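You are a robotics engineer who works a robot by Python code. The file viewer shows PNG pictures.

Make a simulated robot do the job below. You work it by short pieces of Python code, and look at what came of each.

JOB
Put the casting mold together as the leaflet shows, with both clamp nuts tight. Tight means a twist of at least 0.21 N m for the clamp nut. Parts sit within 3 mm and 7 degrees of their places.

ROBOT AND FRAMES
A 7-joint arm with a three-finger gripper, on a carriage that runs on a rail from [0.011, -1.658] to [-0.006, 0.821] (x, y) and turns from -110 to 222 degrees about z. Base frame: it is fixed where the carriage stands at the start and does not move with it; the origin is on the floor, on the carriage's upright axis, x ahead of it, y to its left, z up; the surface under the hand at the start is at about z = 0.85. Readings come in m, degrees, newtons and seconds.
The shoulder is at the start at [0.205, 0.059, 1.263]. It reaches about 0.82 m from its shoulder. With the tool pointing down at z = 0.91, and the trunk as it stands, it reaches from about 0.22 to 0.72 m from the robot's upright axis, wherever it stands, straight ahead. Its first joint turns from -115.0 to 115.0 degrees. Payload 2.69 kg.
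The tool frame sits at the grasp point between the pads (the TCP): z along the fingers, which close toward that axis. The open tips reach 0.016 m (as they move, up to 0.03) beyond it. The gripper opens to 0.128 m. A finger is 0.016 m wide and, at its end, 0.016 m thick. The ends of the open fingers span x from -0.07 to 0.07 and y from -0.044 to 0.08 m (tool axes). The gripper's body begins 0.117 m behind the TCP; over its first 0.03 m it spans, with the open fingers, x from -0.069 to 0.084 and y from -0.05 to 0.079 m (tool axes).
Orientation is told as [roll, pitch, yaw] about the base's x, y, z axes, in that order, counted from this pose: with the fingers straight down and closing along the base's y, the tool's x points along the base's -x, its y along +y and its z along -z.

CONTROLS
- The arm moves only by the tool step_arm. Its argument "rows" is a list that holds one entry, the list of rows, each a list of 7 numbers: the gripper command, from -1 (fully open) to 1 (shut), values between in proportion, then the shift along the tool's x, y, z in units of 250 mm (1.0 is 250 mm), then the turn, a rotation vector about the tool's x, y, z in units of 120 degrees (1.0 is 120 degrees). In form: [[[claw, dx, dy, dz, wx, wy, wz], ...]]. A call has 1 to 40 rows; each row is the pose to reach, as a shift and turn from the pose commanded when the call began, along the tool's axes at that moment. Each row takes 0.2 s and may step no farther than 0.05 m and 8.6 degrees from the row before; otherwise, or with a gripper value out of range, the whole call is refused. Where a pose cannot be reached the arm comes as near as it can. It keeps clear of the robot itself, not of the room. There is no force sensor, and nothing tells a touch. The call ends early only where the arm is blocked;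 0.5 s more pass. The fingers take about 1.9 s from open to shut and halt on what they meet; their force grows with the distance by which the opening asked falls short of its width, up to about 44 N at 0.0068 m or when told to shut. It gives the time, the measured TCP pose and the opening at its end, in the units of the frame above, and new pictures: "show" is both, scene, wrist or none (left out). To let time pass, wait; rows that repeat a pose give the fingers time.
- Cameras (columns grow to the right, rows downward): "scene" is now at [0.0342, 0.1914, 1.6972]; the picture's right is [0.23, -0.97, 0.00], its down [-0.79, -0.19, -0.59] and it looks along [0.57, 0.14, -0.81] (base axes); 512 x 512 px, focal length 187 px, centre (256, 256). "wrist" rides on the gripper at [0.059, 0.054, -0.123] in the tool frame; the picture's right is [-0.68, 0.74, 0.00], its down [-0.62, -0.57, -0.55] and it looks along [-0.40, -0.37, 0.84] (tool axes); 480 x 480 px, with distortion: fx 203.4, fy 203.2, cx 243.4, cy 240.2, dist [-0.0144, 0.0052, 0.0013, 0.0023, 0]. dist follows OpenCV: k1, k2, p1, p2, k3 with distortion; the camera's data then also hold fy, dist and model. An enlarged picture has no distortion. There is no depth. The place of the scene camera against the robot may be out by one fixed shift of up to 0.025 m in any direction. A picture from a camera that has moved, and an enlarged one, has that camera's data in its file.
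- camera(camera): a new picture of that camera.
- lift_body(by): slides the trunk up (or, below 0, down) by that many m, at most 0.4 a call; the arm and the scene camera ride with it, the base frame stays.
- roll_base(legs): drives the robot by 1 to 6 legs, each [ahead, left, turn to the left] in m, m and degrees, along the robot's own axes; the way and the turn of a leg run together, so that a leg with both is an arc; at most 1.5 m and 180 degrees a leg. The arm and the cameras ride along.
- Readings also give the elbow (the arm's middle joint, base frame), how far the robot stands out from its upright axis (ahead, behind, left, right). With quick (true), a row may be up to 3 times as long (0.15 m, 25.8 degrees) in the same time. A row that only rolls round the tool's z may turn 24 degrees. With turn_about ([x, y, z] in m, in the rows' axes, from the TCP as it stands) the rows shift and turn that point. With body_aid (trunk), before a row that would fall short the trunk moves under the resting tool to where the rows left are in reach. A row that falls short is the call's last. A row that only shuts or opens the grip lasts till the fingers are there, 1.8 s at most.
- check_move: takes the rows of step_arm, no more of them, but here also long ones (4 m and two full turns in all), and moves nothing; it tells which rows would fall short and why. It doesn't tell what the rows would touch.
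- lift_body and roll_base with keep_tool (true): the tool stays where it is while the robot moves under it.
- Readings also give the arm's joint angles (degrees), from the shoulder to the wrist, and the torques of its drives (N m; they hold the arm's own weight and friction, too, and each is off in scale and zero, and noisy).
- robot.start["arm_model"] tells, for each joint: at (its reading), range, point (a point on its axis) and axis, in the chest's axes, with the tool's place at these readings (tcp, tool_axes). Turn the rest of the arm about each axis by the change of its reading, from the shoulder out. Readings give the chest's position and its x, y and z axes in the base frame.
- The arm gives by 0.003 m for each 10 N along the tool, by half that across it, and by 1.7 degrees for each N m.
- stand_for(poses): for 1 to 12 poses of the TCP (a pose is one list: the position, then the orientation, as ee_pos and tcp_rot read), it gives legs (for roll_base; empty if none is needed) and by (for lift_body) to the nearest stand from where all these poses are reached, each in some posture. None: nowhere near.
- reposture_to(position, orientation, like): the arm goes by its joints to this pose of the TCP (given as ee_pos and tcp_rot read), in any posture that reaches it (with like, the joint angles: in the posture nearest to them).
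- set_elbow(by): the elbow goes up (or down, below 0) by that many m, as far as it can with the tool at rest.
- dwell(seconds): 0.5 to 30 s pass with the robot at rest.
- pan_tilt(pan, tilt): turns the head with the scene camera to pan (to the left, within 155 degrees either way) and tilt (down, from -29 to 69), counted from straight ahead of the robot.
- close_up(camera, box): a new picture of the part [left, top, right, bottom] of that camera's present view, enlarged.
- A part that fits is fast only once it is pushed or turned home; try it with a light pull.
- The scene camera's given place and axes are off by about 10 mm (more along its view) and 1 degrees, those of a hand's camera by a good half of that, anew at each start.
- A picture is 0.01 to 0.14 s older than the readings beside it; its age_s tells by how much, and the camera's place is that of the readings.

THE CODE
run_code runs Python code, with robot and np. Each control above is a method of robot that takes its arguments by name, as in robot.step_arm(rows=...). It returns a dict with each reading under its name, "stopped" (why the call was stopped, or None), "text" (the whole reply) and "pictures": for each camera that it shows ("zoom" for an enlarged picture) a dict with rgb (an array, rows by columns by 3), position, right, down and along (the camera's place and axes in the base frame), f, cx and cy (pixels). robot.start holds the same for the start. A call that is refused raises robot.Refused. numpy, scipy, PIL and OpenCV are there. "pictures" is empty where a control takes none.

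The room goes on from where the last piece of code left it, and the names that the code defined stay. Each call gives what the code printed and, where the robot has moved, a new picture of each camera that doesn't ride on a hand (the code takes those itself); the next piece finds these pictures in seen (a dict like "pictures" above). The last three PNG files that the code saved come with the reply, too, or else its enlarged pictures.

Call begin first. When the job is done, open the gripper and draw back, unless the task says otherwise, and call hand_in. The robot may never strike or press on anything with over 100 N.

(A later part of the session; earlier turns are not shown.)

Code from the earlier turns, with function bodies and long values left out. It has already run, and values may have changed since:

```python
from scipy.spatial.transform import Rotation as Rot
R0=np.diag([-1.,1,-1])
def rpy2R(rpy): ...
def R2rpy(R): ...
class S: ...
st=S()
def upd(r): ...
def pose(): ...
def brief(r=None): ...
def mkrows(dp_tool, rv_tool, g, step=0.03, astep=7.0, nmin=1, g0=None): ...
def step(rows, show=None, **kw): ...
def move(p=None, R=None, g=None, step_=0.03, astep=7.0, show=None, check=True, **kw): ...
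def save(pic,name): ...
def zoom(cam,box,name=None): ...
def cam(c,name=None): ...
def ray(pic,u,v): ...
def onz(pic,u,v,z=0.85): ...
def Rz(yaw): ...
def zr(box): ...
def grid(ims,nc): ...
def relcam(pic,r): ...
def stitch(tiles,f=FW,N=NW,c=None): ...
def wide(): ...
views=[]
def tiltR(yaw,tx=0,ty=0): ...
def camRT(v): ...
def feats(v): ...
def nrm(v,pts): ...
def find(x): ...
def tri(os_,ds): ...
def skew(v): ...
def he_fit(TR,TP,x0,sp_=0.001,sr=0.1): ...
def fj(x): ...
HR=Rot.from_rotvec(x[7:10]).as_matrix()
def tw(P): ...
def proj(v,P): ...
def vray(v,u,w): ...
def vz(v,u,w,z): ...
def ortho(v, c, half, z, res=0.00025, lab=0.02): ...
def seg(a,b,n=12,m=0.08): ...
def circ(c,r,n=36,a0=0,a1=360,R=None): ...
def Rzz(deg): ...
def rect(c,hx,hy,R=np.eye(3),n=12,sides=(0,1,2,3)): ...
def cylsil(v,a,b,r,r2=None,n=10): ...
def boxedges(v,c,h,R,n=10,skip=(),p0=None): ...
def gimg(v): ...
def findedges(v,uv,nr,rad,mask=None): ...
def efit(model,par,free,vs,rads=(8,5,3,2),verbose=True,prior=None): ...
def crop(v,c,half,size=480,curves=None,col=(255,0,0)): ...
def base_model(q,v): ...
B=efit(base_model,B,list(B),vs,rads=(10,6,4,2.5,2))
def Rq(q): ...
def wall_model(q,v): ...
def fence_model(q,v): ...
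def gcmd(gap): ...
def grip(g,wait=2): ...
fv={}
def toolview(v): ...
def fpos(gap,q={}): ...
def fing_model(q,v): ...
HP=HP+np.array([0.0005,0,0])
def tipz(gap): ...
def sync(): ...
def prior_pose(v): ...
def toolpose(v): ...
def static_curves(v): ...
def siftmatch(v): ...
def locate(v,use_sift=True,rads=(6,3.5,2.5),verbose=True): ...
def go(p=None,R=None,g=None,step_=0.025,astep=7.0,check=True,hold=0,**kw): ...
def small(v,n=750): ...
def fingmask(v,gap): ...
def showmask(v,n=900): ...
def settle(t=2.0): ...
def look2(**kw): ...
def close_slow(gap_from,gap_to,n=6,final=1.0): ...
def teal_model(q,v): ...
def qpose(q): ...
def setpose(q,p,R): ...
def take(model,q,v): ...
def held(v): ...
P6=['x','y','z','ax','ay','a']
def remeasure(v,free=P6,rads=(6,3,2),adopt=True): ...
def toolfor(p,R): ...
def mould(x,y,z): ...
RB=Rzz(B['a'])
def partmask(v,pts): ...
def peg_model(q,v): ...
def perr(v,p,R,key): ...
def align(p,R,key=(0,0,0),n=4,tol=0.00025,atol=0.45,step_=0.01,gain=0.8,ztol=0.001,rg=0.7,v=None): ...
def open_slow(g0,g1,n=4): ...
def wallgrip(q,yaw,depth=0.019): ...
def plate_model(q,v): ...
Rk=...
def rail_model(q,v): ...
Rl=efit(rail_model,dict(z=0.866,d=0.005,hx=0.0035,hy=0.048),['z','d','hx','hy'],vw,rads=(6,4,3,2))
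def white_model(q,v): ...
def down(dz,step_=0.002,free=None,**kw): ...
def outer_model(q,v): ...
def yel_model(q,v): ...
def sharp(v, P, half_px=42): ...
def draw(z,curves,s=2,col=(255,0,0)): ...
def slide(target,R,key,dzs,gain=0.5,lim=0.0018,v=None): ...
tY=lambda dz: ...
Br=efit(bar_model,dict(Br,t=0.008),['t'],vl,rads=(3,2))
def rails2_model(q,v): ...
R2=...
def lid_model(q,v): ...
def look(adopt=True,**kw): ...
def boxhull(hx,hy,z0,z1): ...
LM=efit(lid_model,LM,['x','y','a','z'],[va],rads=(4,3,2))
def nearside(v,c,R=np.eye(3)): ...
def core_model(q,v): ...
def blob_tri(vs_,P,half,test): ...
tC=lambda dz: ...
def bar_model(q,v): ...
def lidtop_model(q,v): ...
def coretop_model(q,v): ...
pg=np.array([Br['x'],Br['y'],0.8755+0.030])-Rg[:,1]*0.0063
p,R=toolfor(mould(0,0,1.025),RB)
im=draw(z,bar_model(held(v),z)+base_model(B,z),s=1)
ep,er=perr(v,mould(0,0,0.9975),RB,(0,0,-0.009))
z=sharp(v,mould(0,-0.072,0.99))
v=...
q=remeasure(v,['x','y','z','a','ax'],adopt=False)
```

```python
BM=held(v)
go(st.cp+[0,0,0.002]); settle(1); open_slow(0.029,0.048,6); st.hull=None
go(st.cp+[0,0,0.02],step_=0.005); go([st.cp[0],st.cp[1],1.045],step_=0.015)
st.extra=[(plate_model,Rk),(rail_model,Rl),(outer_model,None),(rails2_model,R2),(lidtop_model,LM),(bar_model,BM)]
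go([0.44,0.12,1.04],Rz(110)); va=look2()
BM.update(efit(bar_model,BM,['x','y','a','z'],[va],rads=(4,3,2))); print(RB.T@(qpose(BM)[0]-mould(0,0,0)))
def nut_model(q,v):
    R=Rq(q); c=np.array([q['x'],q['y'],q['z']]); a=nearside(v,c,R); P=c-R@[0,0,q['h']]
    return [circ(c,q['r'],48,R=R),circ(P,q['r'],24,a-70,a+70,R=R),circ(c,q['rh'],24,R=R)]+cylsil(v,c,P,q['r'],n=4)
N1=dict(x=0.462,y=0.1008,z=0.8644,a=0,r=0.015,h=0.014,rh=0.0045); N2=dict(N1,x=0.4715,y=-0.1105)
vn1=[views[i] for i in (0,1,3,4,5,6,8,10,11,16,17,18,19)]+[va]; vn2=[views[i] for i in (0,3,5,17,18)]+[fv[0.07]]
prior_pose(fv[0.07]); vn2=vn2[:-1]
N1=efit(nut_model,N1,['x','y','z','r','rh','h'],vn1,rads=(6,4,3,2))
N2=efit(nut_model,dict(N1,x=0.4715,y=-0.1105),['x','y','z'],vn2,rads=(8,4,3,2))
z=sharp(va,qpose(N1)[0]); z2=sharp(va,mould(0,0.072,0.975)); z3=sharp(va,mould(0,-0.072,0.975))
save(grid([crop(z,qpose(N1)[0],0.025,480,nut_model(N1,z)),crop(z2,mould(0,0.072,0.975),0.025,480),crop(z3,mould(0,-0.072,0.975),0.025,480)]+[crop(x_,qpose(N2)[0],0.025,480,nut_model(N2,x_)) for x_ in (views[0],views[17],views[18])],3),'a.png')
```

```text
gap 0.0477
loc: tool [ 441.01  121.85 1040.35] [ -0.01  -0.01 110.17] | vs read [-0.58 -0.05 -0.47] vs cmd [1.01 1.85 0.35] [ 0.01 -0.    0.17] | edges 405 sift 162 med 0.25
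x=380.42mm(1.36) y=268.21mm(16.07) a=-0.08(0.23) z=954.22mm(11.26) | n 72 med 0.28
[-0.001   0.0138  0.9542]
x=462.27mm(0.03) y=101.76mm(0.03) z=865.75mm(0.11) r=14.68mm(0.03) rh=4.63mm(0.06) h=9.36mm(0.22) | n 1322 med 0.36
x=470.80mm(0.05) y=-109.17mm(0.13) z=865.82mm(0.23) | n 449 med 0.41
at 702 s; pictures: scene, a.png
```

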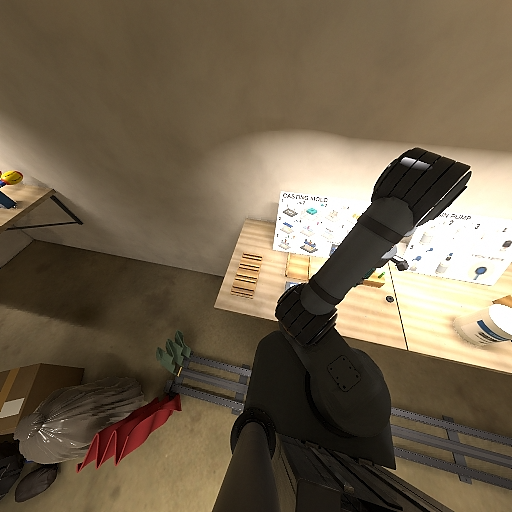

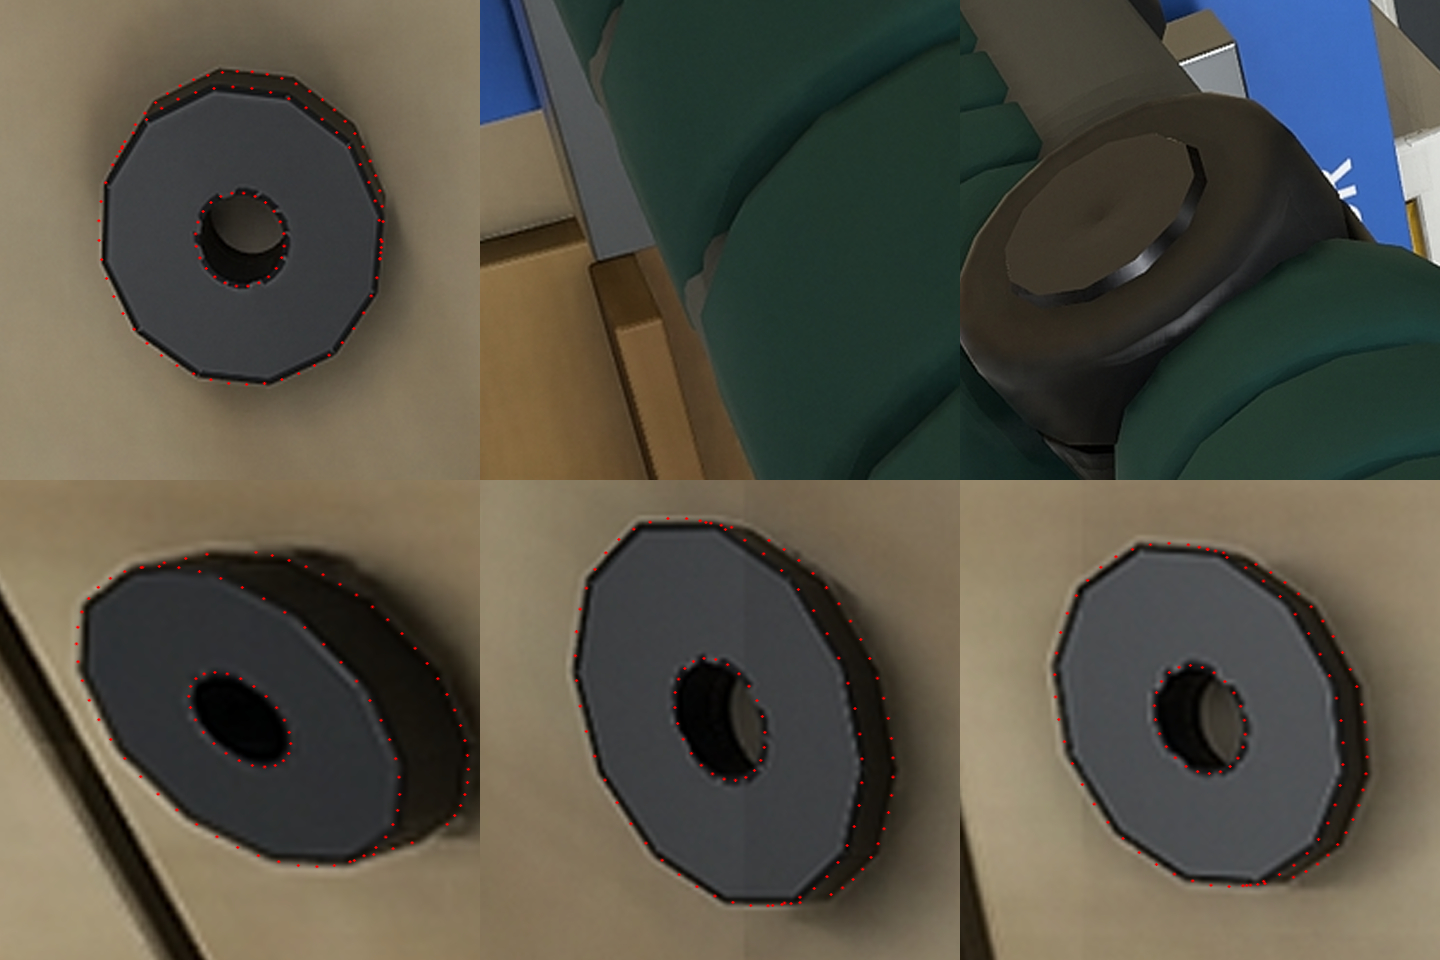

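```python
BM.update(setpose(BM,mould(-0.0004,-0.0002,0.9637),RB@Rzz(-0.2)))
grip(gcmd(0.128))
go([0.50,0.36,1.03],Rz(-62)); va=look2()
z=sharp(va,qpose(N1)[0]); z2=sharp(va,mould(0,0.072,0.975)); z3=sharp(va,mould(0,-0.072,0.975))
save(grid([crop(z,qpose(N1)[0],0.025,480),crop(z2,mould(0,0.072,0.975),0.02,480),crop(z3,mould(0,-0.072,0.975),0.02,480)],3),'a.png')
save(small(va,900),'b.png')
```

```text
loc: tool [ 499.37  358.61 1030.53] [ -0.21   0.01 -61.78] | vs read [-0.09 -0.44 -0.43] vs cmd [-0.63 -1.39  0.53] [-0.09  0.19  0.22] | edges 764 sift 56 med 0.37
at 711 s; pictures: scene, a.png, b.png
```

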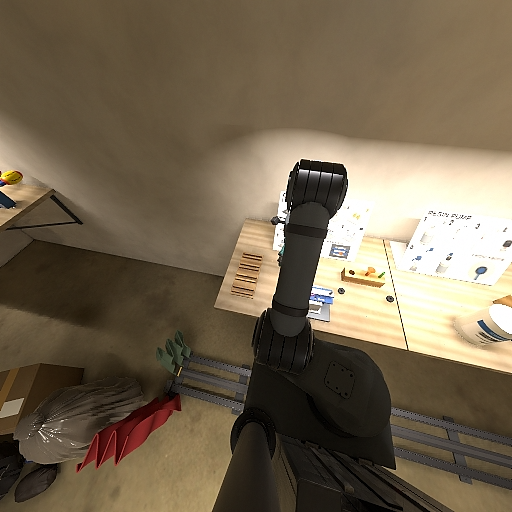

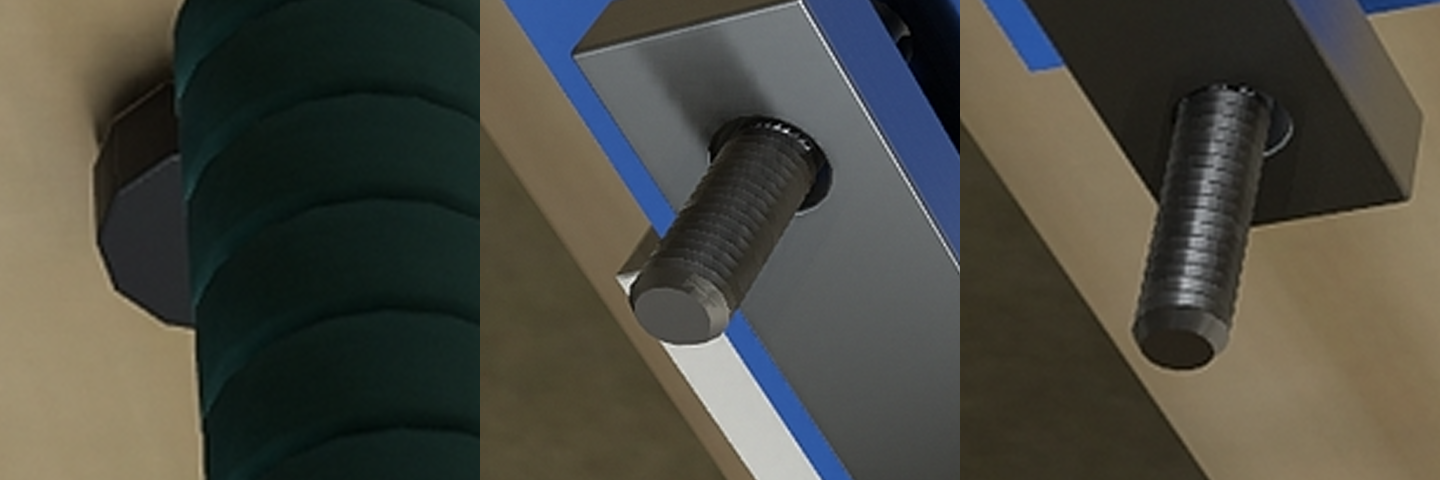

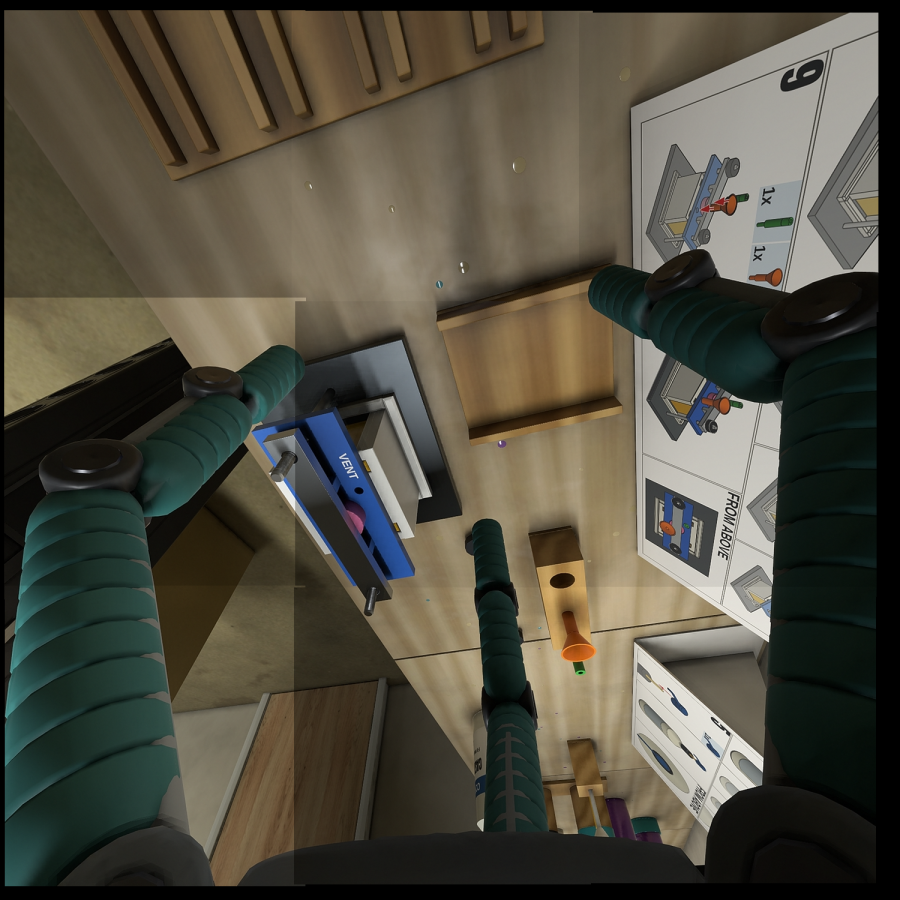

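```python
go([0.53,0.33,1.02],Rz(-40)); va=look2()
z=sharp(va,qpose(N1)[0]); z2=sharp(va,qpose(N2)[0])
BM.update(efit(bar_model,BM,['x','y','a'],[va],rads=(4,3,2))); print(RB.T@(qpose(BM)[0]-mould(0,0,0)))
save(grid([crop(z,qpose(N1)[0]-[0,0,0.008],0.025,600,nut_model(N1,z)+[circ([N1['x'],N1['y'],0.8504],0.008,24)]),crop(z2,qpose(N2)[0]-[0,0,0.008],0.025,600)],2),'a.png')
```

```text
loc: tool [ 530.19  328.29 1020.74] [  0.06   0.24 -40.25] | vs read [-0.13 -0.28 -0.21] vs cmd [ 0.19 -1.71  0.74] [ 0.2   0.14 -0.25] | edges 516 sift 133 med 0.36
x=382.05mm(0.08) y=254.40mm(0.05) a=0.71(0.06) | n 213 med 0.33
[ 0.0005 -0.0001  0.9637]
at 714 s; pictures: scene, a.png
```

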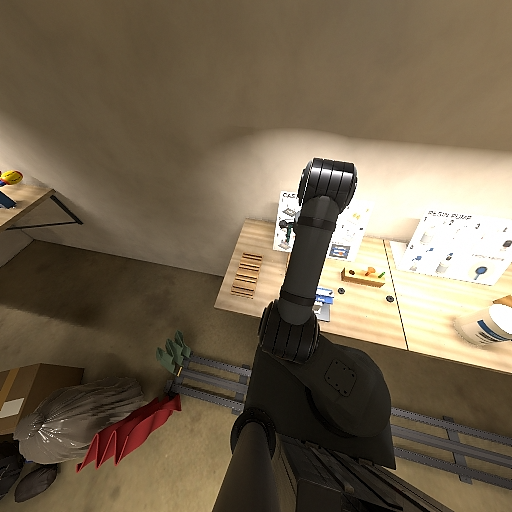

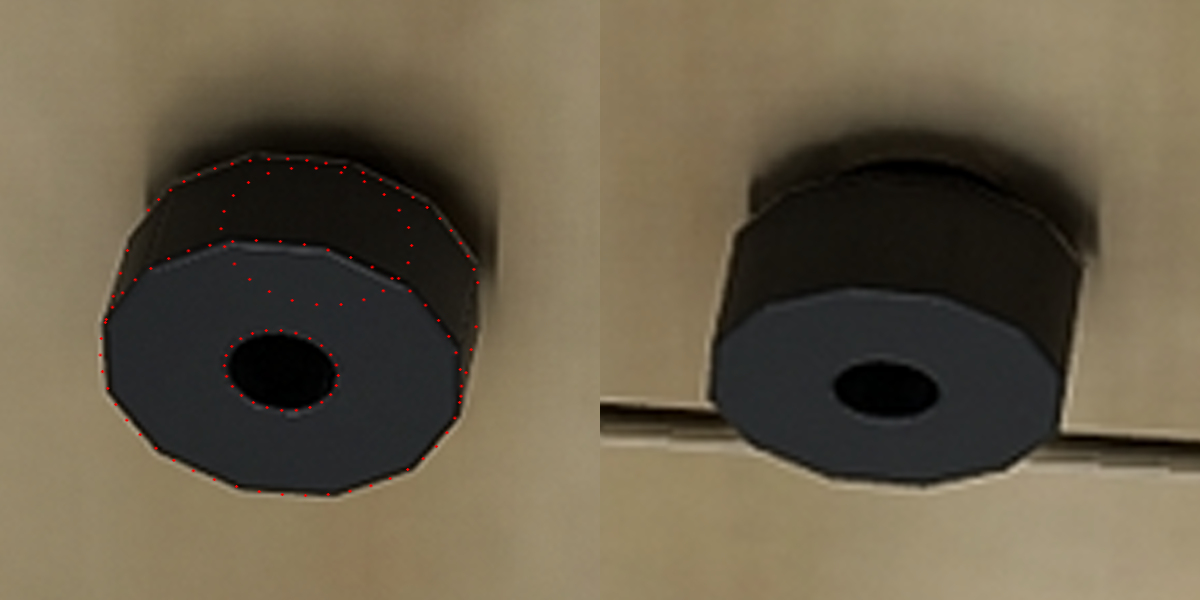

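```python
def nut_model(q,v):
    R=Rq(q); c=np.array([q['x'],q['y'],q['z']]); an=np.radians(np.arange(13)*30); V=np.c_[np.cos(an),np.sin(an),0*an]*q['r']@R.T+c
    dn=R@[0,0,-q['h']]; cs=[]
    for i in range(12):
        m=(V[i]+V[i+1])/2; vis=1.0 if (v['p']-m)@(m-c)>0.1*np.linalg.norm(v['p']-m)*q['r'] else np.nan
        cs+=[seg(V[i],V[i+1],5,0.15),seg(V[i]+dn,V[i+1]+dn,5,0.15)*vis]
    return cs+[circ(c,q['rh'],24,R=R)]
def nutfit(N,vs_,free=('x','y','a')):
    best=None
    for a in range(0,30,5):
        q=dict(N,a=a,r=0.015); sc_=0
        for v_ in vs_:
            cs=[c for c in nut_model(q,v_)[:-1] if np.isfinite(c).all()]; uv=[proj(v_,c) for c in cs]; tg=np.vstack([np.gradient(u,axis=0) for u in uv]); tg/=np.linalg.norm(tg,axis=1)[:,None]
            s_,ok=findedges(v_,np.vstack(uv),np.c_[-tg[:,1],tg[:,0]],3); sc_+=np.minimum(np.abs(s_),1.5).mean()
        if best is None or sc_<best[0]: best=(sc_,q)
    return efit(nut_model,best[1],list(free),vs_,rads=(3,2))
N1=nutfit(N1,[views[i] for i in (0,3,4,5,6,16,17,18,19)],('x','y','z','a','r'))
N2=nutfit(dict(N2,z=N1['z']),[views[i] for i in (0,5,17,18)],('x','y','a','r'))
def flatyaw(N,near):
    y=N['a']+15-90; return y+30*round((near-y)/30)
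Rg=Rz(flatyaw(N1,60)); pg=np.array([N1['x'],N1['y'],0.8853]); print(R2rpy(Rg))
grip(gcmd(0.044))
go([0.53,0.20,1.04],Rg); go([pg[0],pg[1],1.04],Rg); go(pg+[0,0,0.035],Rg); v=look2()
go(pg+[0,0,0.018],Rg,step_=0.01); v=look2()
z=sharp(v,qpose(N1)[0]); q=efit(nut_model,N1,['x','y','a'],[z],rads=(6,4,3)); save(draw(z,nut_model(q,z),s=1),'a.png')
```

```text
x=462.31mm(0.03) y=101.77mm(0.03) z=865.73mm(0.11) a=16.26(0.68) r=15.05mm(0.02) | n 884 med 0.2
x=470.81mm(0.04) y=-109.20mm(0.04) a=12.12(0.97) r=15.00mm(0.03) | n 445 med 0.27
[ 0.      0.     61.2562]
loc: tool [463.58 103.24 919.05] [-0.4   0.06 61.23] | vs read [ 0.81  0.71 -0.54] vs cmd [ 1.27  1.47 -1.25] [-0.25 -0.33 -0.03] | edges 190 sift 114 med 0.4
loc: tool [461.93 101.53 902.96] [ 0.01 -0.28 61.27] | vs read [-0.28  0.39  0.61] vs cmd [-0.38 -0.24 -0.34] [ 0.25 -0.12  0.02] | edges 113 sift 100 med 0.37
x=462.01mm(0.04) y=101.74mm(0.04) a=16.05(0.77) | n 107 med 0.47
at 727 s; pictures: scene, a.png
```

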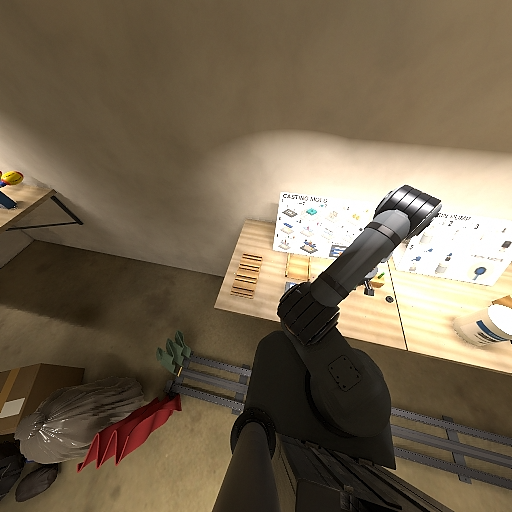

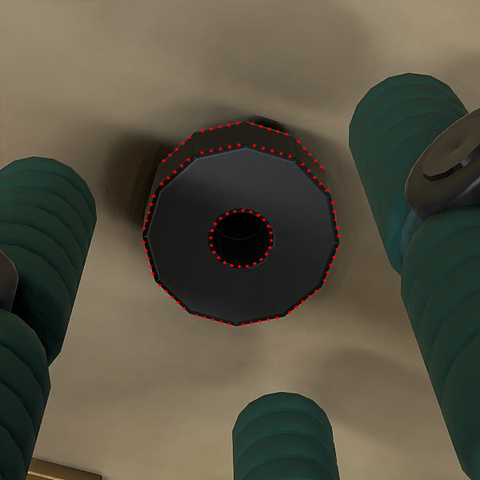

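```python
go(pg+[0,0,0.004],st.cR,step_=0.005); v=look2()
go(pg-[0,0,0.001],st.cR,step_=0.003); v=look2()
close_slow(0.044,0.023,8)
v=look2(); z=sharp(v,qpose(N1)[0]); q=efit(nut_model,dict(N1,ax=0,ay=0),['x','y','a'],[z],rads=(8,4,3)); take(nut_model,q,v)
st.hull=np.vstack([circ([0,0,0.001],0.016,12),circ([0,0,-0.011],0.016,12)])
go(st.cp+[0,0,0.03],step_=0.005); go([st.cp[0],st.cp[1],1.045])
ROD=lambda s,z: mould(0,s*0.07197,z)
go(ROD(-1,1.045),Rz(120)); v=look2(); brief()
z=sharp(v,qpose(held(v))[0]); q=efit(nut_model,held(v),['x','y','a'],[z],rads=(4,3)); take(nut_model,q,v)
q2=efit(nut_model,held(v),P6,[z],rads=(4,3))
save(draw(z,nut_model(q,z)+base_model(B,z)),'a.png'); save(small(v,700),'b.png')
```

```text
loc: tool [461.36 102.81 890.1 ] [-0.02 -0.28 61.26] | vs read [-0.36  0.32  0.24] vs cmd [-0.95  1.04  0.8 ] [-0.01 -0.03 -0.01] | edges 95 sift 105 med 0.4
loc: tool [462.39 102.07 883.73] [-0.03 -0.24 61.25] | vs read [0.14 0.27 0.1 ] vs cmd [ 0.09  0.3  -0.57] [-0.05  0.01 -0.01] | edges 92 sift 94 med 0.44
gap 0.0284 -> 0.0284
loc: tool [462.39 102.15 883.74] [ 0.17 -0.05 61.16] | vs read [ 0.13 -0.17  0.07] vs cmd [-0.    0.08  0.01] [-0.07  0.27 -0.09] | edges 92 sift 89 med 0.36
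x=462.37mm(0.05) y=103.05mm(0.05) a=12.89(1.19) | n 96 med 1.03
in hand [-0.77  0.4  18.02] [ -0.15  -0.1  -48.27]
loc: tool [ 383.02  181.22 1045.09] [  0.24  -0.   120.08] | vs read [ 0.16 -0.01  0.68] vs cmd [ 1.07 -1.27  0.09] [-0.12  0.21  0.08] | edges 545 sift 99 med 0.3
t 746.0 pos [0.383, 0.1814, 1.0449] rot [0.2, 0.0, 120.1] gap 0.0284 stopped None
   q [-43.6, 77.9, 16.2, 135.2, -8.9, 33.2, -162.8] tq [0.12, 0.19, -9.04, -3.96, 0.04, 0.16, -0.07] elbow [0.2687, 0.266, 1.5117]
x=382.23mm(0.05) y=181.63mm(0.04) a=71.86(0.96) | n 97 med 0.81
in hand [-0.75  0.4  18.02] [ -0.15  -0.1  -48.22]
x=382.05mm(0.07) y=181.42mm(0.16) z=1028.26mm(0.36) ax=-1.51(0.74) ay=3.46(0.47) a=72.44(0.99) | n 104 med 0.55
at 746 s; pictures: scene, a.png, b.png
```

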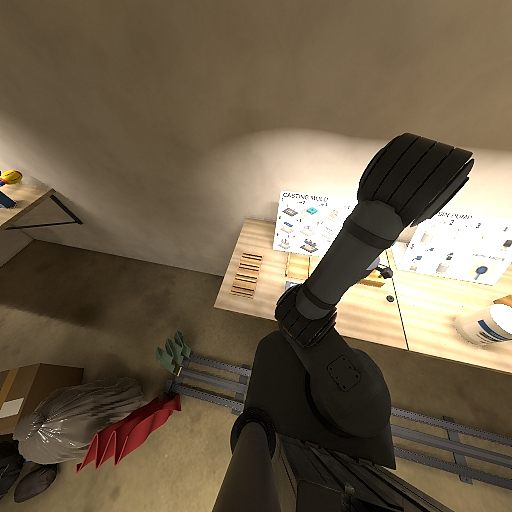

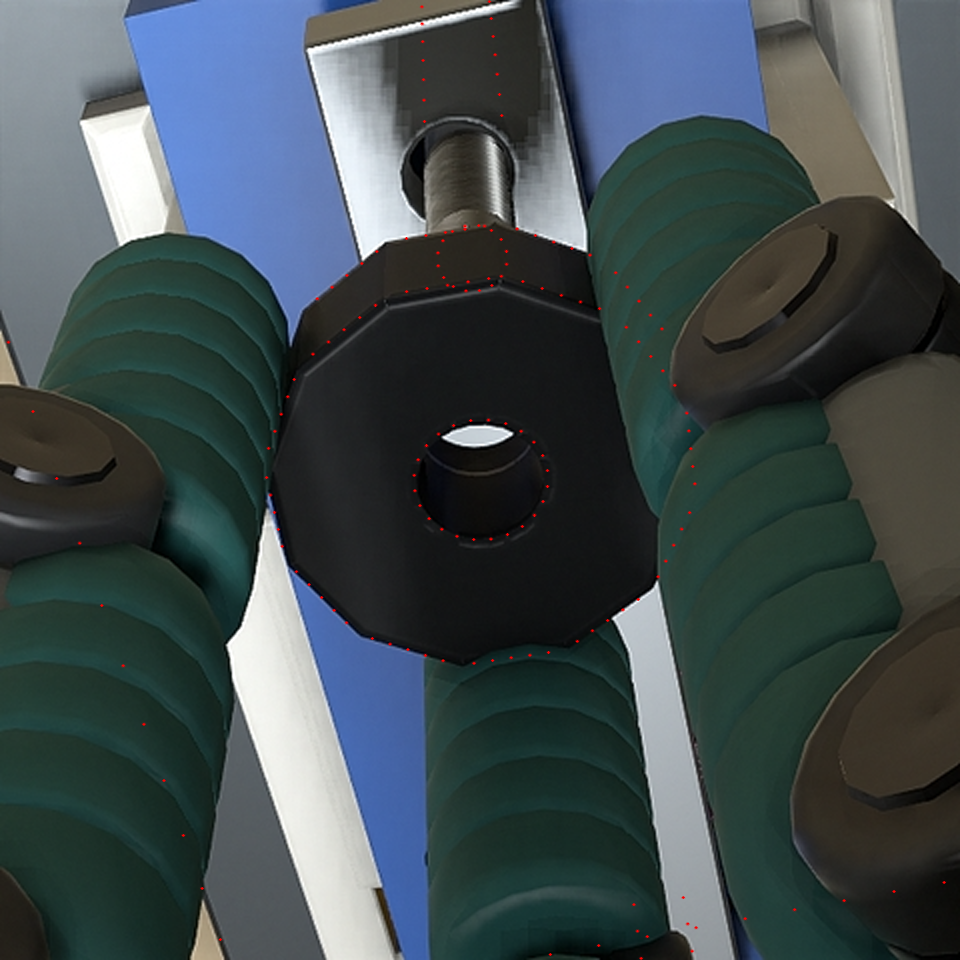

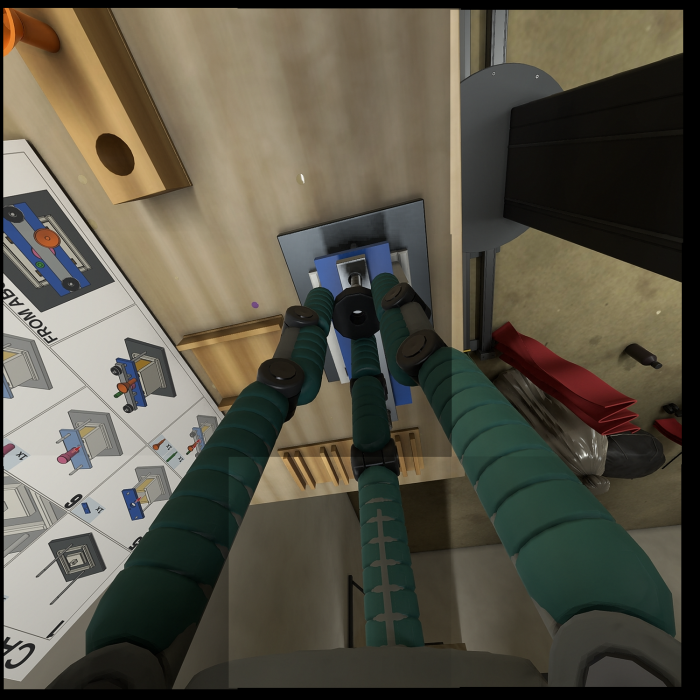

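```python
def nut_model2(q,v):
    R=Rq(q); c=np.array([q['x'],q['y'],q['z']]); a=nearside(v,c,R)
    return nut_model(q,v)[:-1]+[circ(c+R@[0,0,0.0005],q['rh'],24,R=R), circ(c-R@[0,0,0.0152],q['rb'],12,a+180-35,a+180+35,R=R)]
z['mask']=None
def bright(im,g=0.55): return (255*(im/255.)**g).astype(np.uint8)
zb=dict(z,rgb=bright(z['rgb'])); zb.pop('_g',None)
q3=efit(nut_model2,dict(q2,rh=0.0045,rb=0.0042),P6,[zb],rads=(5,3,2))
p_,R_=qpose(q3); print('in hand',(v['tR'].T@(p_-v['tp'])*1e3).round(2),'axis in tool',(v['tR'].T@R_[:,2]).round(3))
save(crop(zb,p_,0.022,1000,nut_model2(q3,zb)),'a.png')
```

```text
x=382.11mm(0.06) y=181.48mm(0.16) z=1028.10mm(0.35) ax=-0.89(0.67) ay=3.72(0.40) a=72.37(1.09) | n 110 med 0.58
in hand [-0.68  0.59 16.99] axis in tool [-0.055 -0.033 -0.998]
at 746 s; pictures: a.png
```

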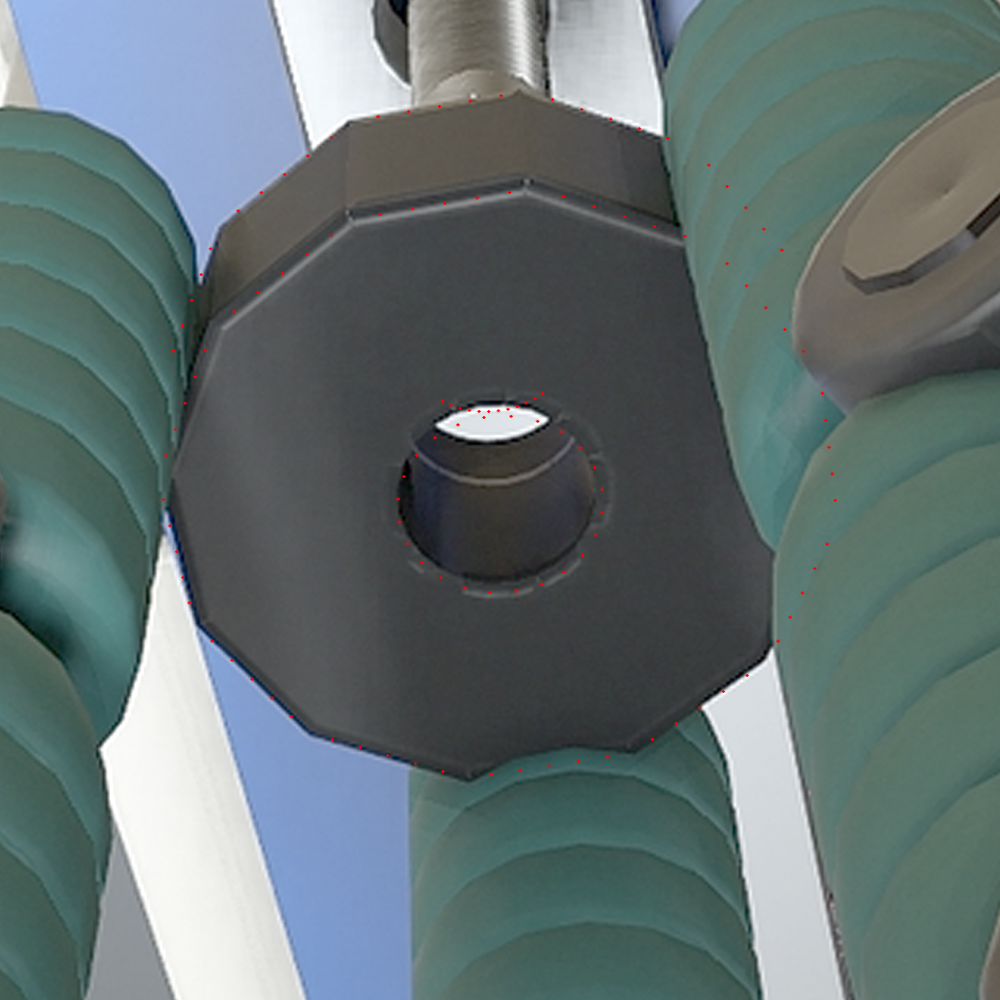

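```python
def nut_model2(q,v):
    R=Rq(q); c=np.array([q['x'],q['y'],q['z']]); a=nearside(v,c,R)
    return nut_model(q,v)[:-1]+[circ(c,q['rh'],24,R=R), circ(c-R@[0,0,q['hb']],q['rh'],16,a+180-30,a+180+30,R=R), circ(c-R@[0,0,q['hm']],q['rh'],16,a+180-45,a+180+45,R=R)]
q3=efit(nut_model2,dict(held(v),rh=0.0042,hb=0.0148,hm=0.0100,h=0.0105),['x','y','z','a','h','hb','hm','rh'],[zb],rads=(7,4,3,2))
p_,R_=qpose(q3); print('in hand',(v['tR'].T@(p_-v['tp'])*1e3).round(2),'axis in tool',(v['tR'].T@R_[:,2]).round(3))
q4=efit(nut_model2,q3,['x','y','z','a','ax','ay','h','hb','hm','rh'],[zb],rads=(3,2))
p_,R_=qpose(q4); print('in hand',(v['tR'].T@(p_-v['tp'])*1e3).round(2),'axis in tool',(v['tR'].T@R_[:,2]).round(3))
_=efit(nut_model,dict(N1,h=0.0105),['h'],[va]+[views[i] for i in (0,1,8,10,11,19)],rads=(2,2))
save(crop(zb,p_,0.022,1000,nut_model2(q3,zb)),'a.png')
```

```text
x=382.57mm(0.05) y=183.47mm(0.18) z=1024.25mm(0.37) a=73.30(0.88) h=11.60mm(0.21) hb=15.29mm(0.22) hm=11.15mm(0.22) rh=4.54mm(0.08) | n 129 med 0.18
in hand [-2.17 -0.82 20.84] axis in tool [-0.001  0.003 -1.   ]
x=382.44mm(0.07) y=182.65mm(0.38) z=1025.84mm(0.74) a=72.97(0.82) ax=-0.05(0.39) ay=1.71(0.75) h=10.59mm(0.44) hb=14.13mm(0.50) hm=10.27mm(0.40) rh=4.45mm(0.09) | n 134 med 0.16
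in hand [-1.53 -0.3  19.25] axis in tool [-0.021 -0.017 -1.   ]
h=9.22mm(0.13) | n 657 med 0.2
at 746 s; pictures: a.png
```

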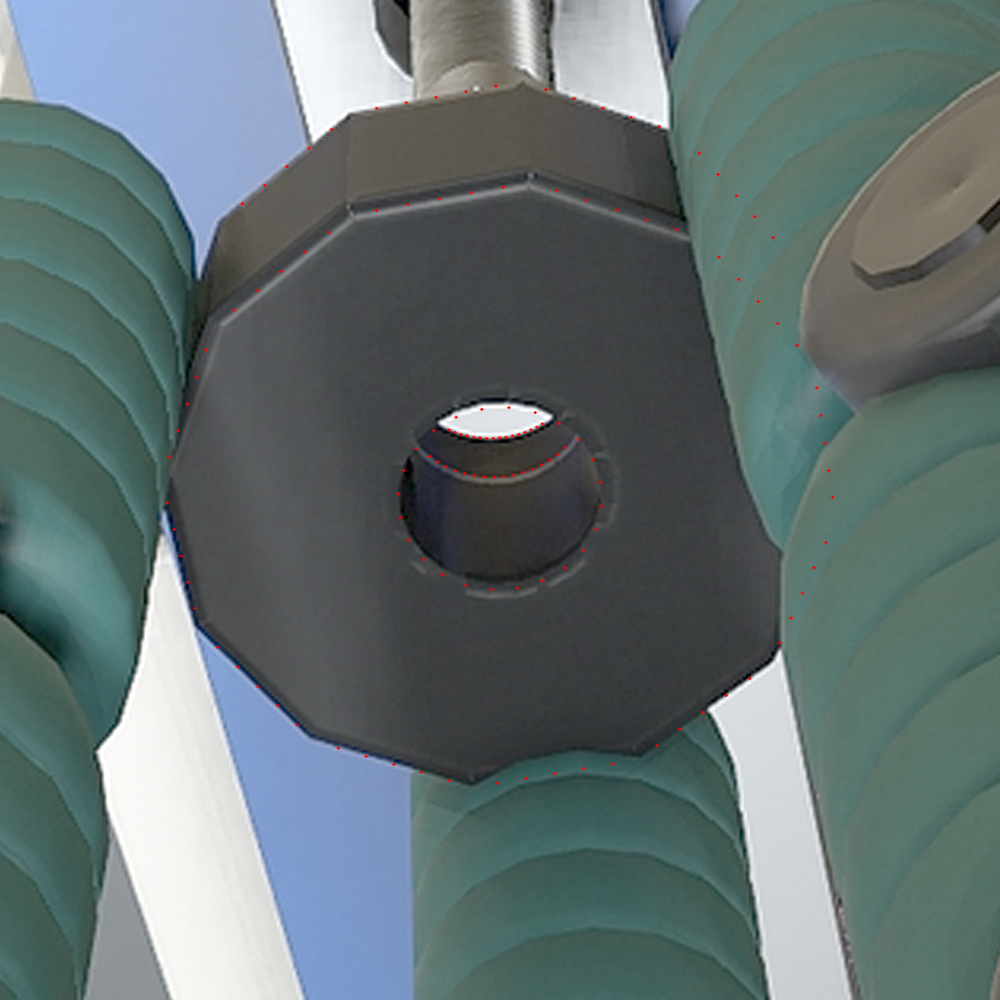

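```python
Rg=Rz(61.2); pg=np.array([N1['x'],N1['y'],0.8838])
go([pg[0],pg[1],1.045],Rg); go(pg+[0,0,0.02],Rg); v=look2(); go(pg+[0,0,0.003],st.cR,step_=0.004); v=look2()
go(st.cp-[0,0,0.0028],step_=0.001); v=look2(); brief()
c_=qpose(held(v))[0]; za=sharp(v,c_)
open_slow(0.023,0.036,8); settle(1)
zb_=sharp(v,c_)
A=crop(dict(za,rgb=bright(za['rgb'])),c_,0.026,700); Bb=crop(dict(zb_,rgb=bright(zb_['rgb'])),c_,0.026,700)
save(np.hstack([A,Bb]),'a.png')
save(np.dstack([A[...,1],Bb[...,1],Bb[...,1]]),'b.png')
```

```text
loc: tool [461.12 101.57 904.05] [-0.25 -0.21 61.42] | vs read [ 0.08 -0.29  0.78] vs cmd [-1.19 -0.2   0.25] [ 0.06 -0.31  0.22] | edges 131 sift 100 med 0.39
loc: tool [462.67 101.99 886.72] [-0.2  -0.27 61.44] | vs read [0.41 0.78 0.58] vs cmd [ 0.36  0.22 -0.08] [0.08 0.01 0.02] | edges 91 sift 103 med 0.39
loc: tool [462.41 103.02 884.3 ] [-0.22 -0.23 61.43] | vs read [ 0.27 -0.06  0.73] vs cmd [-0.26  1.03  0.38] [-0.04  0.   -0.01] | edges 89 sift 104 med 0.39
t 758.0 pos [0.4627, 0.1028, 0.8834] rot [-0.2, -0.3, 61.4] gap 0.0284 stopped None
   q [-38.8, 75.9, 55.8, 109.0, -3.2, 17.3, -104.4] tq [-0.09, -0.21, -14.85, -2.42, 0.18, 0.18, -0.1] elbow [0.3842, 0.1584, 1.3794]
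gap 0.0355
at 762 s; pictures: scene, a.png, b.png
```

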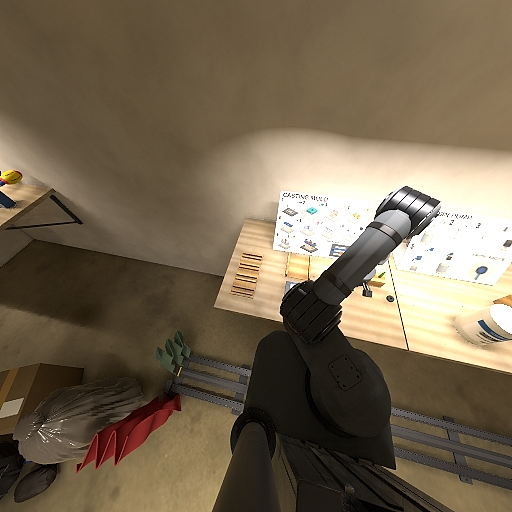

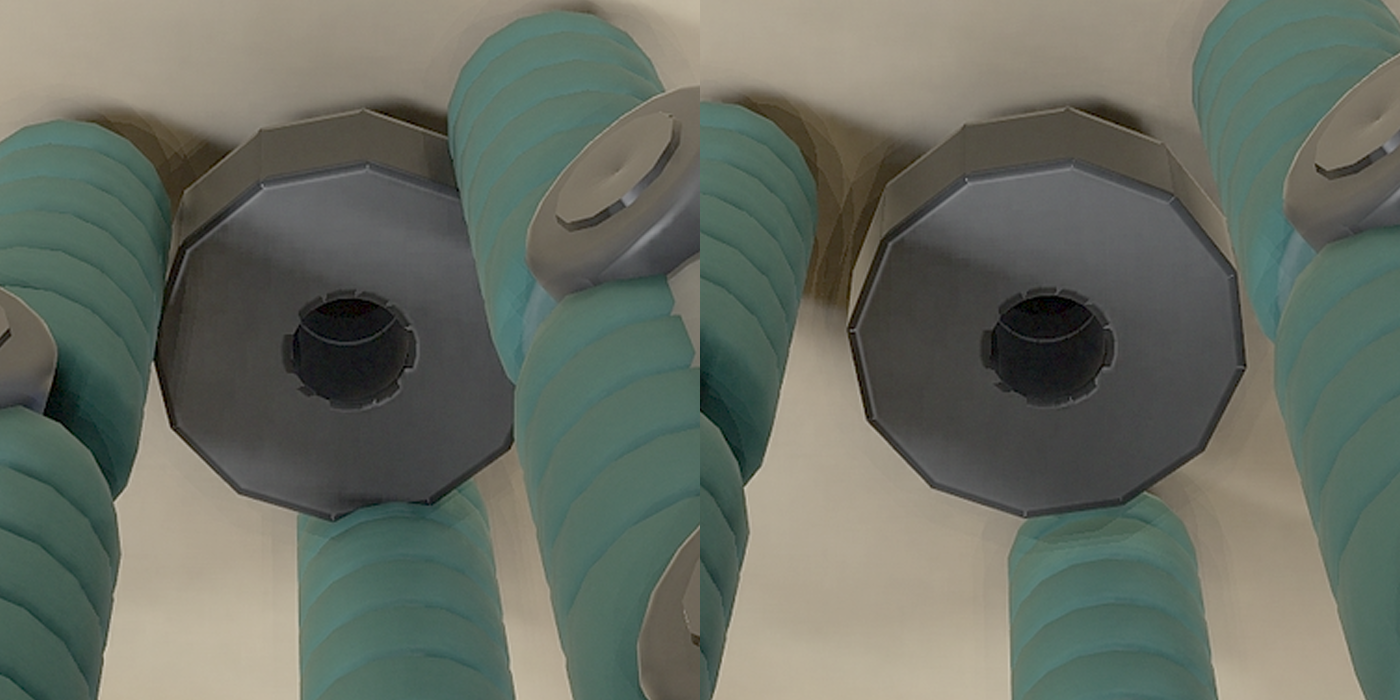

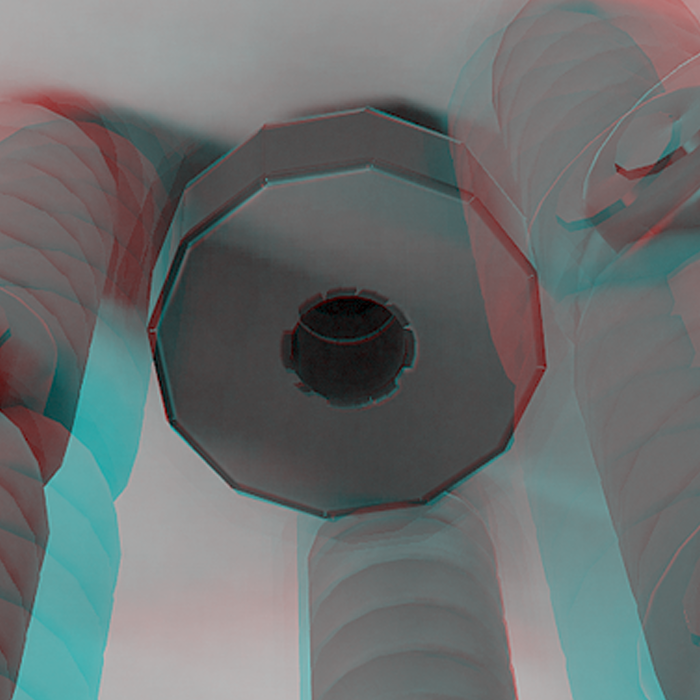

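```python
def nutlook(N,free=('x','y','a'),**kw):
    v=look2(verbose=False,**kw); z=sharp(v,qpose(N)[0]); z['rgb']=bright(z['rgb'])
    q=efit(nut_model,N,list(free),[z],rads=(7,4,3)); p_,R_=qpose(q)
    print('   nut in tool',(v['tR'].T@(p_-v['tp'])*1e3).round(2),'rel yaw',round((q['a']+15-90-R2rpy(v['tR'])[2]+15)%30-15,1),'gap',st.r['finger_gap']); return q,v,z
q,v,z=nutlook(dict(N1,x=c_[0],y=c_[1],a=13,ax=0,ay=0))
go([q['x'],q['y'],0.8843],Rz(flatyaw(q,60))); q,v,z=nutlook(q)
close_slow(0.036,0.027,9,final=None); q,v,z=nutlook(q)
grip(1.0); q,v,z=nutlook(q)
save(crop(z,qpose(q)[0],0.026,800,nut_model(q,z)),'a.png')
```

```text
x=462.22mm(0.04) y=102.93mm(0.03) a=12.55(0.76) | n 112 med 0.55
   nut in tool [-0.66  0.31 18.34] rel yaw -3.9 gap 0.0355
x=462.24mm(0.04) y=102.78mm(0.03) a=12.66(0.80) | n 107 med 0.71
   nut in tool [-0.16 -0.53 18.51] rel yaw 0.2 gap 0.0355
gap 0.0286 -> 0.0286
x=462.08mm(0.05) y=103.76mm(0.05) a=13.92(0.94) | n 95 med 1.21
   nut in tool [-0.88  0.13 18.47] rel yaw 1.4 gap 0.0286
x=462.23mm(0.07) y=104.01mm(0.04) a=20.10(1.17) | n 97 med 1.1
   nut in tool [-1.18  0.15 18.42] rel yaw 7.6 gap 0.0286
at 775 s; pictures: scene, a.png
```

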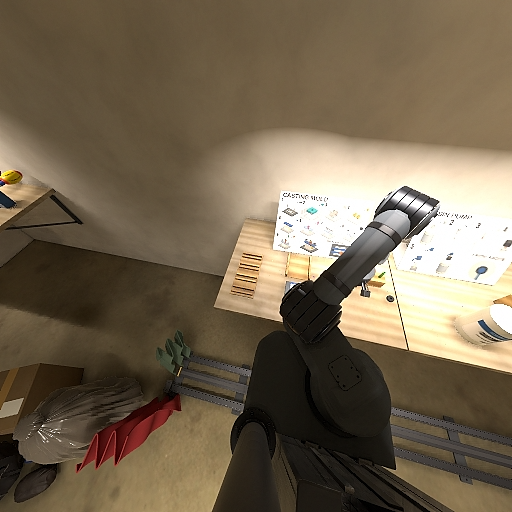

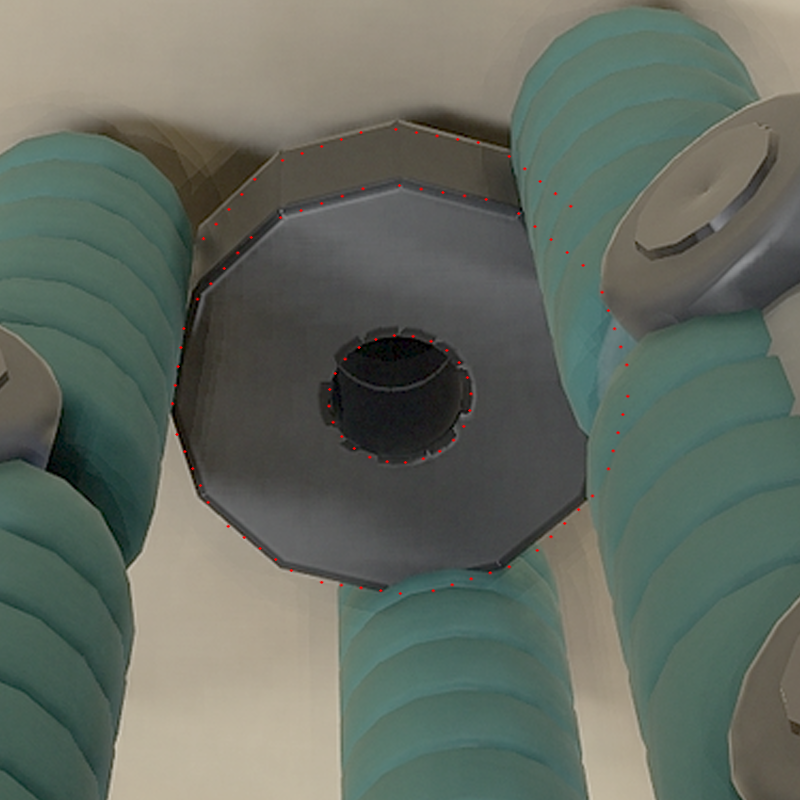

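```python
def one_finger(q,v):
    c=np.array([q['x'],q['y'],0]); d=v['p']-c; a=np.degrees(np.arctan2(d[1],d[0]))
    return cylsil(v,c+[0,0,q['z']-0.017],c+[0,0,q['z']-0.003],0.008,n=14)+[circ(c+[0,0,q['z']],0.007,16,a-55,a+55)]
z=sharp(v,qpose(q)[0],50); tz=dict(z,R=HR,p=HP,rgb=bright(z['rgb'],0.7)); cs=[]
for c in fpos(0.0286):
    f_=efit(one_finger,dict(x=c[0],y=c[1],z=0.029),['x','y'],[tz],rads=(5,3,2)); print('  off',((np.array([f_['x'],f_['y']])-c[:2])*1e3).round(2)); cs+=one_finger(f_,tz)
def hole_model(q,v):
    R=Rq(q); c=np.array([q['x'],q['y'],q['z']]); a=nearside(v,c,R)
    return [circ(c-R@[0,0,0.0093],0.0043,20,a+180-50,a+180+50,R=R)]+nut_model(q,v)[:-1]
zz=dict(z,k=1); qq=efit(nut_model,dict(q,x=q['x']-0.0003),['x','y','a'],[zz],rads=(3,2)); print((v['tR'].T@(qpose(qq)[0]-v['tp'])*1e3).round(2))
im=draw(tz,cs); im2=draw(dict(zz,rgb=bright(zz['rgb'],0.7)),nut_model(qq,zz)); save(np.maximum(im,im2),'a.png')
```

```text
x=-0.03mm(0.08) y=21.63mm(0.06) | n 42 med 0.45
  off [-0.03 -0.67]
x=-19.78mm(0.36) y=-11.49mm(0.28) | n 30 med 0.1
  off [-0.47 -0.34]
x=18.76mm(0.07) y=-10.79mm(0.08) | n 46 med 0.53
  off [-0.55  0.36]
x=462.02mm(0.06) y=104.03mm(0.05) a=21.25(1.55) | n 88 med 0.65
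[-1.07  0.34 18.42]
at 775 s; pictures: a.png
```

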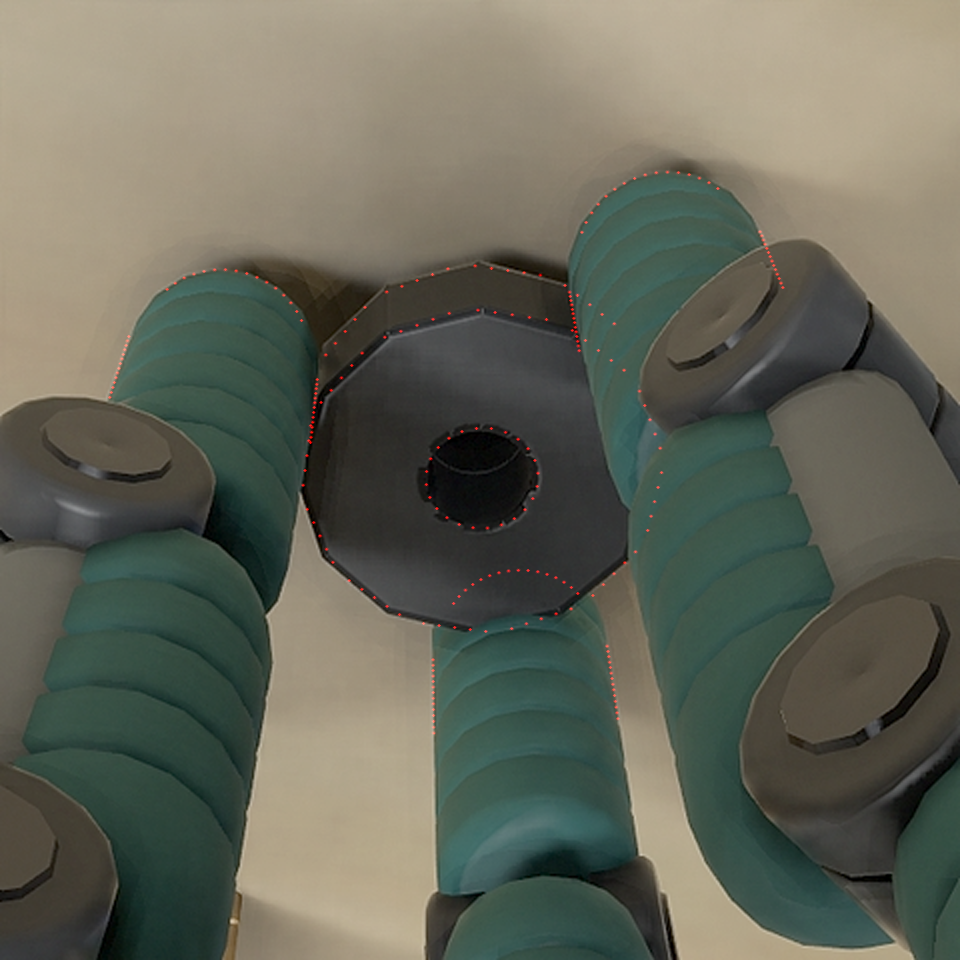

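```python
take(nut_model,qq,v)
go(st.cp+[0,0,0.03],step_=0.005); go([st.cp[0],st.cp[1],1.045])
go(ROD(-1,1.045),Rz(120)); v=look2()
def nutinhand(v):
    z=sharp(v,qpose(held(v))[0]); z['k']=1; q=efit(nut_model,held(v),['x','y','a'],[z],rads=(4,3,2)); take(nut_model,q,v); return z,q
z,q=nutinhand(v)
KEYN=(0,0,-0.0153)
def nutR(v): return Rzz(held(v)['a'])
go(*toolfor(ROD(-1,0.9845+0.0153+0.012),nutR(v)),step_=0.006)
v=align(ROD(-1,0.9845+0.0153+0.003),nutR(v),key=KEYN,n=3,tol=0.0004,gain=0.6,atol=np.array([0.4,0.4,5])); brief()
z=sharp(v,qpose(held(v))[0]); save(draw(dict(z,rgb=bright(z['rgb'],0.7)),nut_model(held(v),z)+base_model(B,z)),'a.png')
```

```text
in hand [-1.07  0.34 18.42] [ -0.04  -0.   -36.25]
loc: tool [ 382.15  181.84 1044.82] [  0.06  -0.28 119.98] | vs read [-0.17 -0.09 -0.03] vs cmd [ 0.2  -0.65 -0.18] [ 0.21  0.19 -0.02] | edges 550 sift 95 med 0.31
x=381.33mm(0.06) y=182.78mm(0.06) a=82.27(1.40) | n 81 med 0.61
in hand [-1.14  0.23 18.42] [ -0.05  -0.01 -37.7 ]
  part err mm [1.12 0.29 9.01] deg [-0.25  0.03 -0.  ] | vs read [ 0.8  1.  -0. ]
  part err mm [1.01 0.3  0.69] deg [-0.25  0.02  0.01] | vs read [0.  0.5 0.5]
  part err mm [ 0.03  0.03 -0.82] deg [-0.26  0.03  0.01] | vs read [ 0.7  0.7 -0.9]
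t 790.1 pos [0.3822, 0.1811, 1.0207] rot [0.2, 0.0, 119.9] gap 0.0286 stopped None
   q [-47.0, 81.5, 22.9, 135.2, -7.0, 25.3, -160.7] tq [-0.14, -0.35, -10.08, -3.39, 0.08, 0.21, -0.12] elbow [0.2847, 0.2497, 1.504]
at 790 s; pictures: scene, a.png
```

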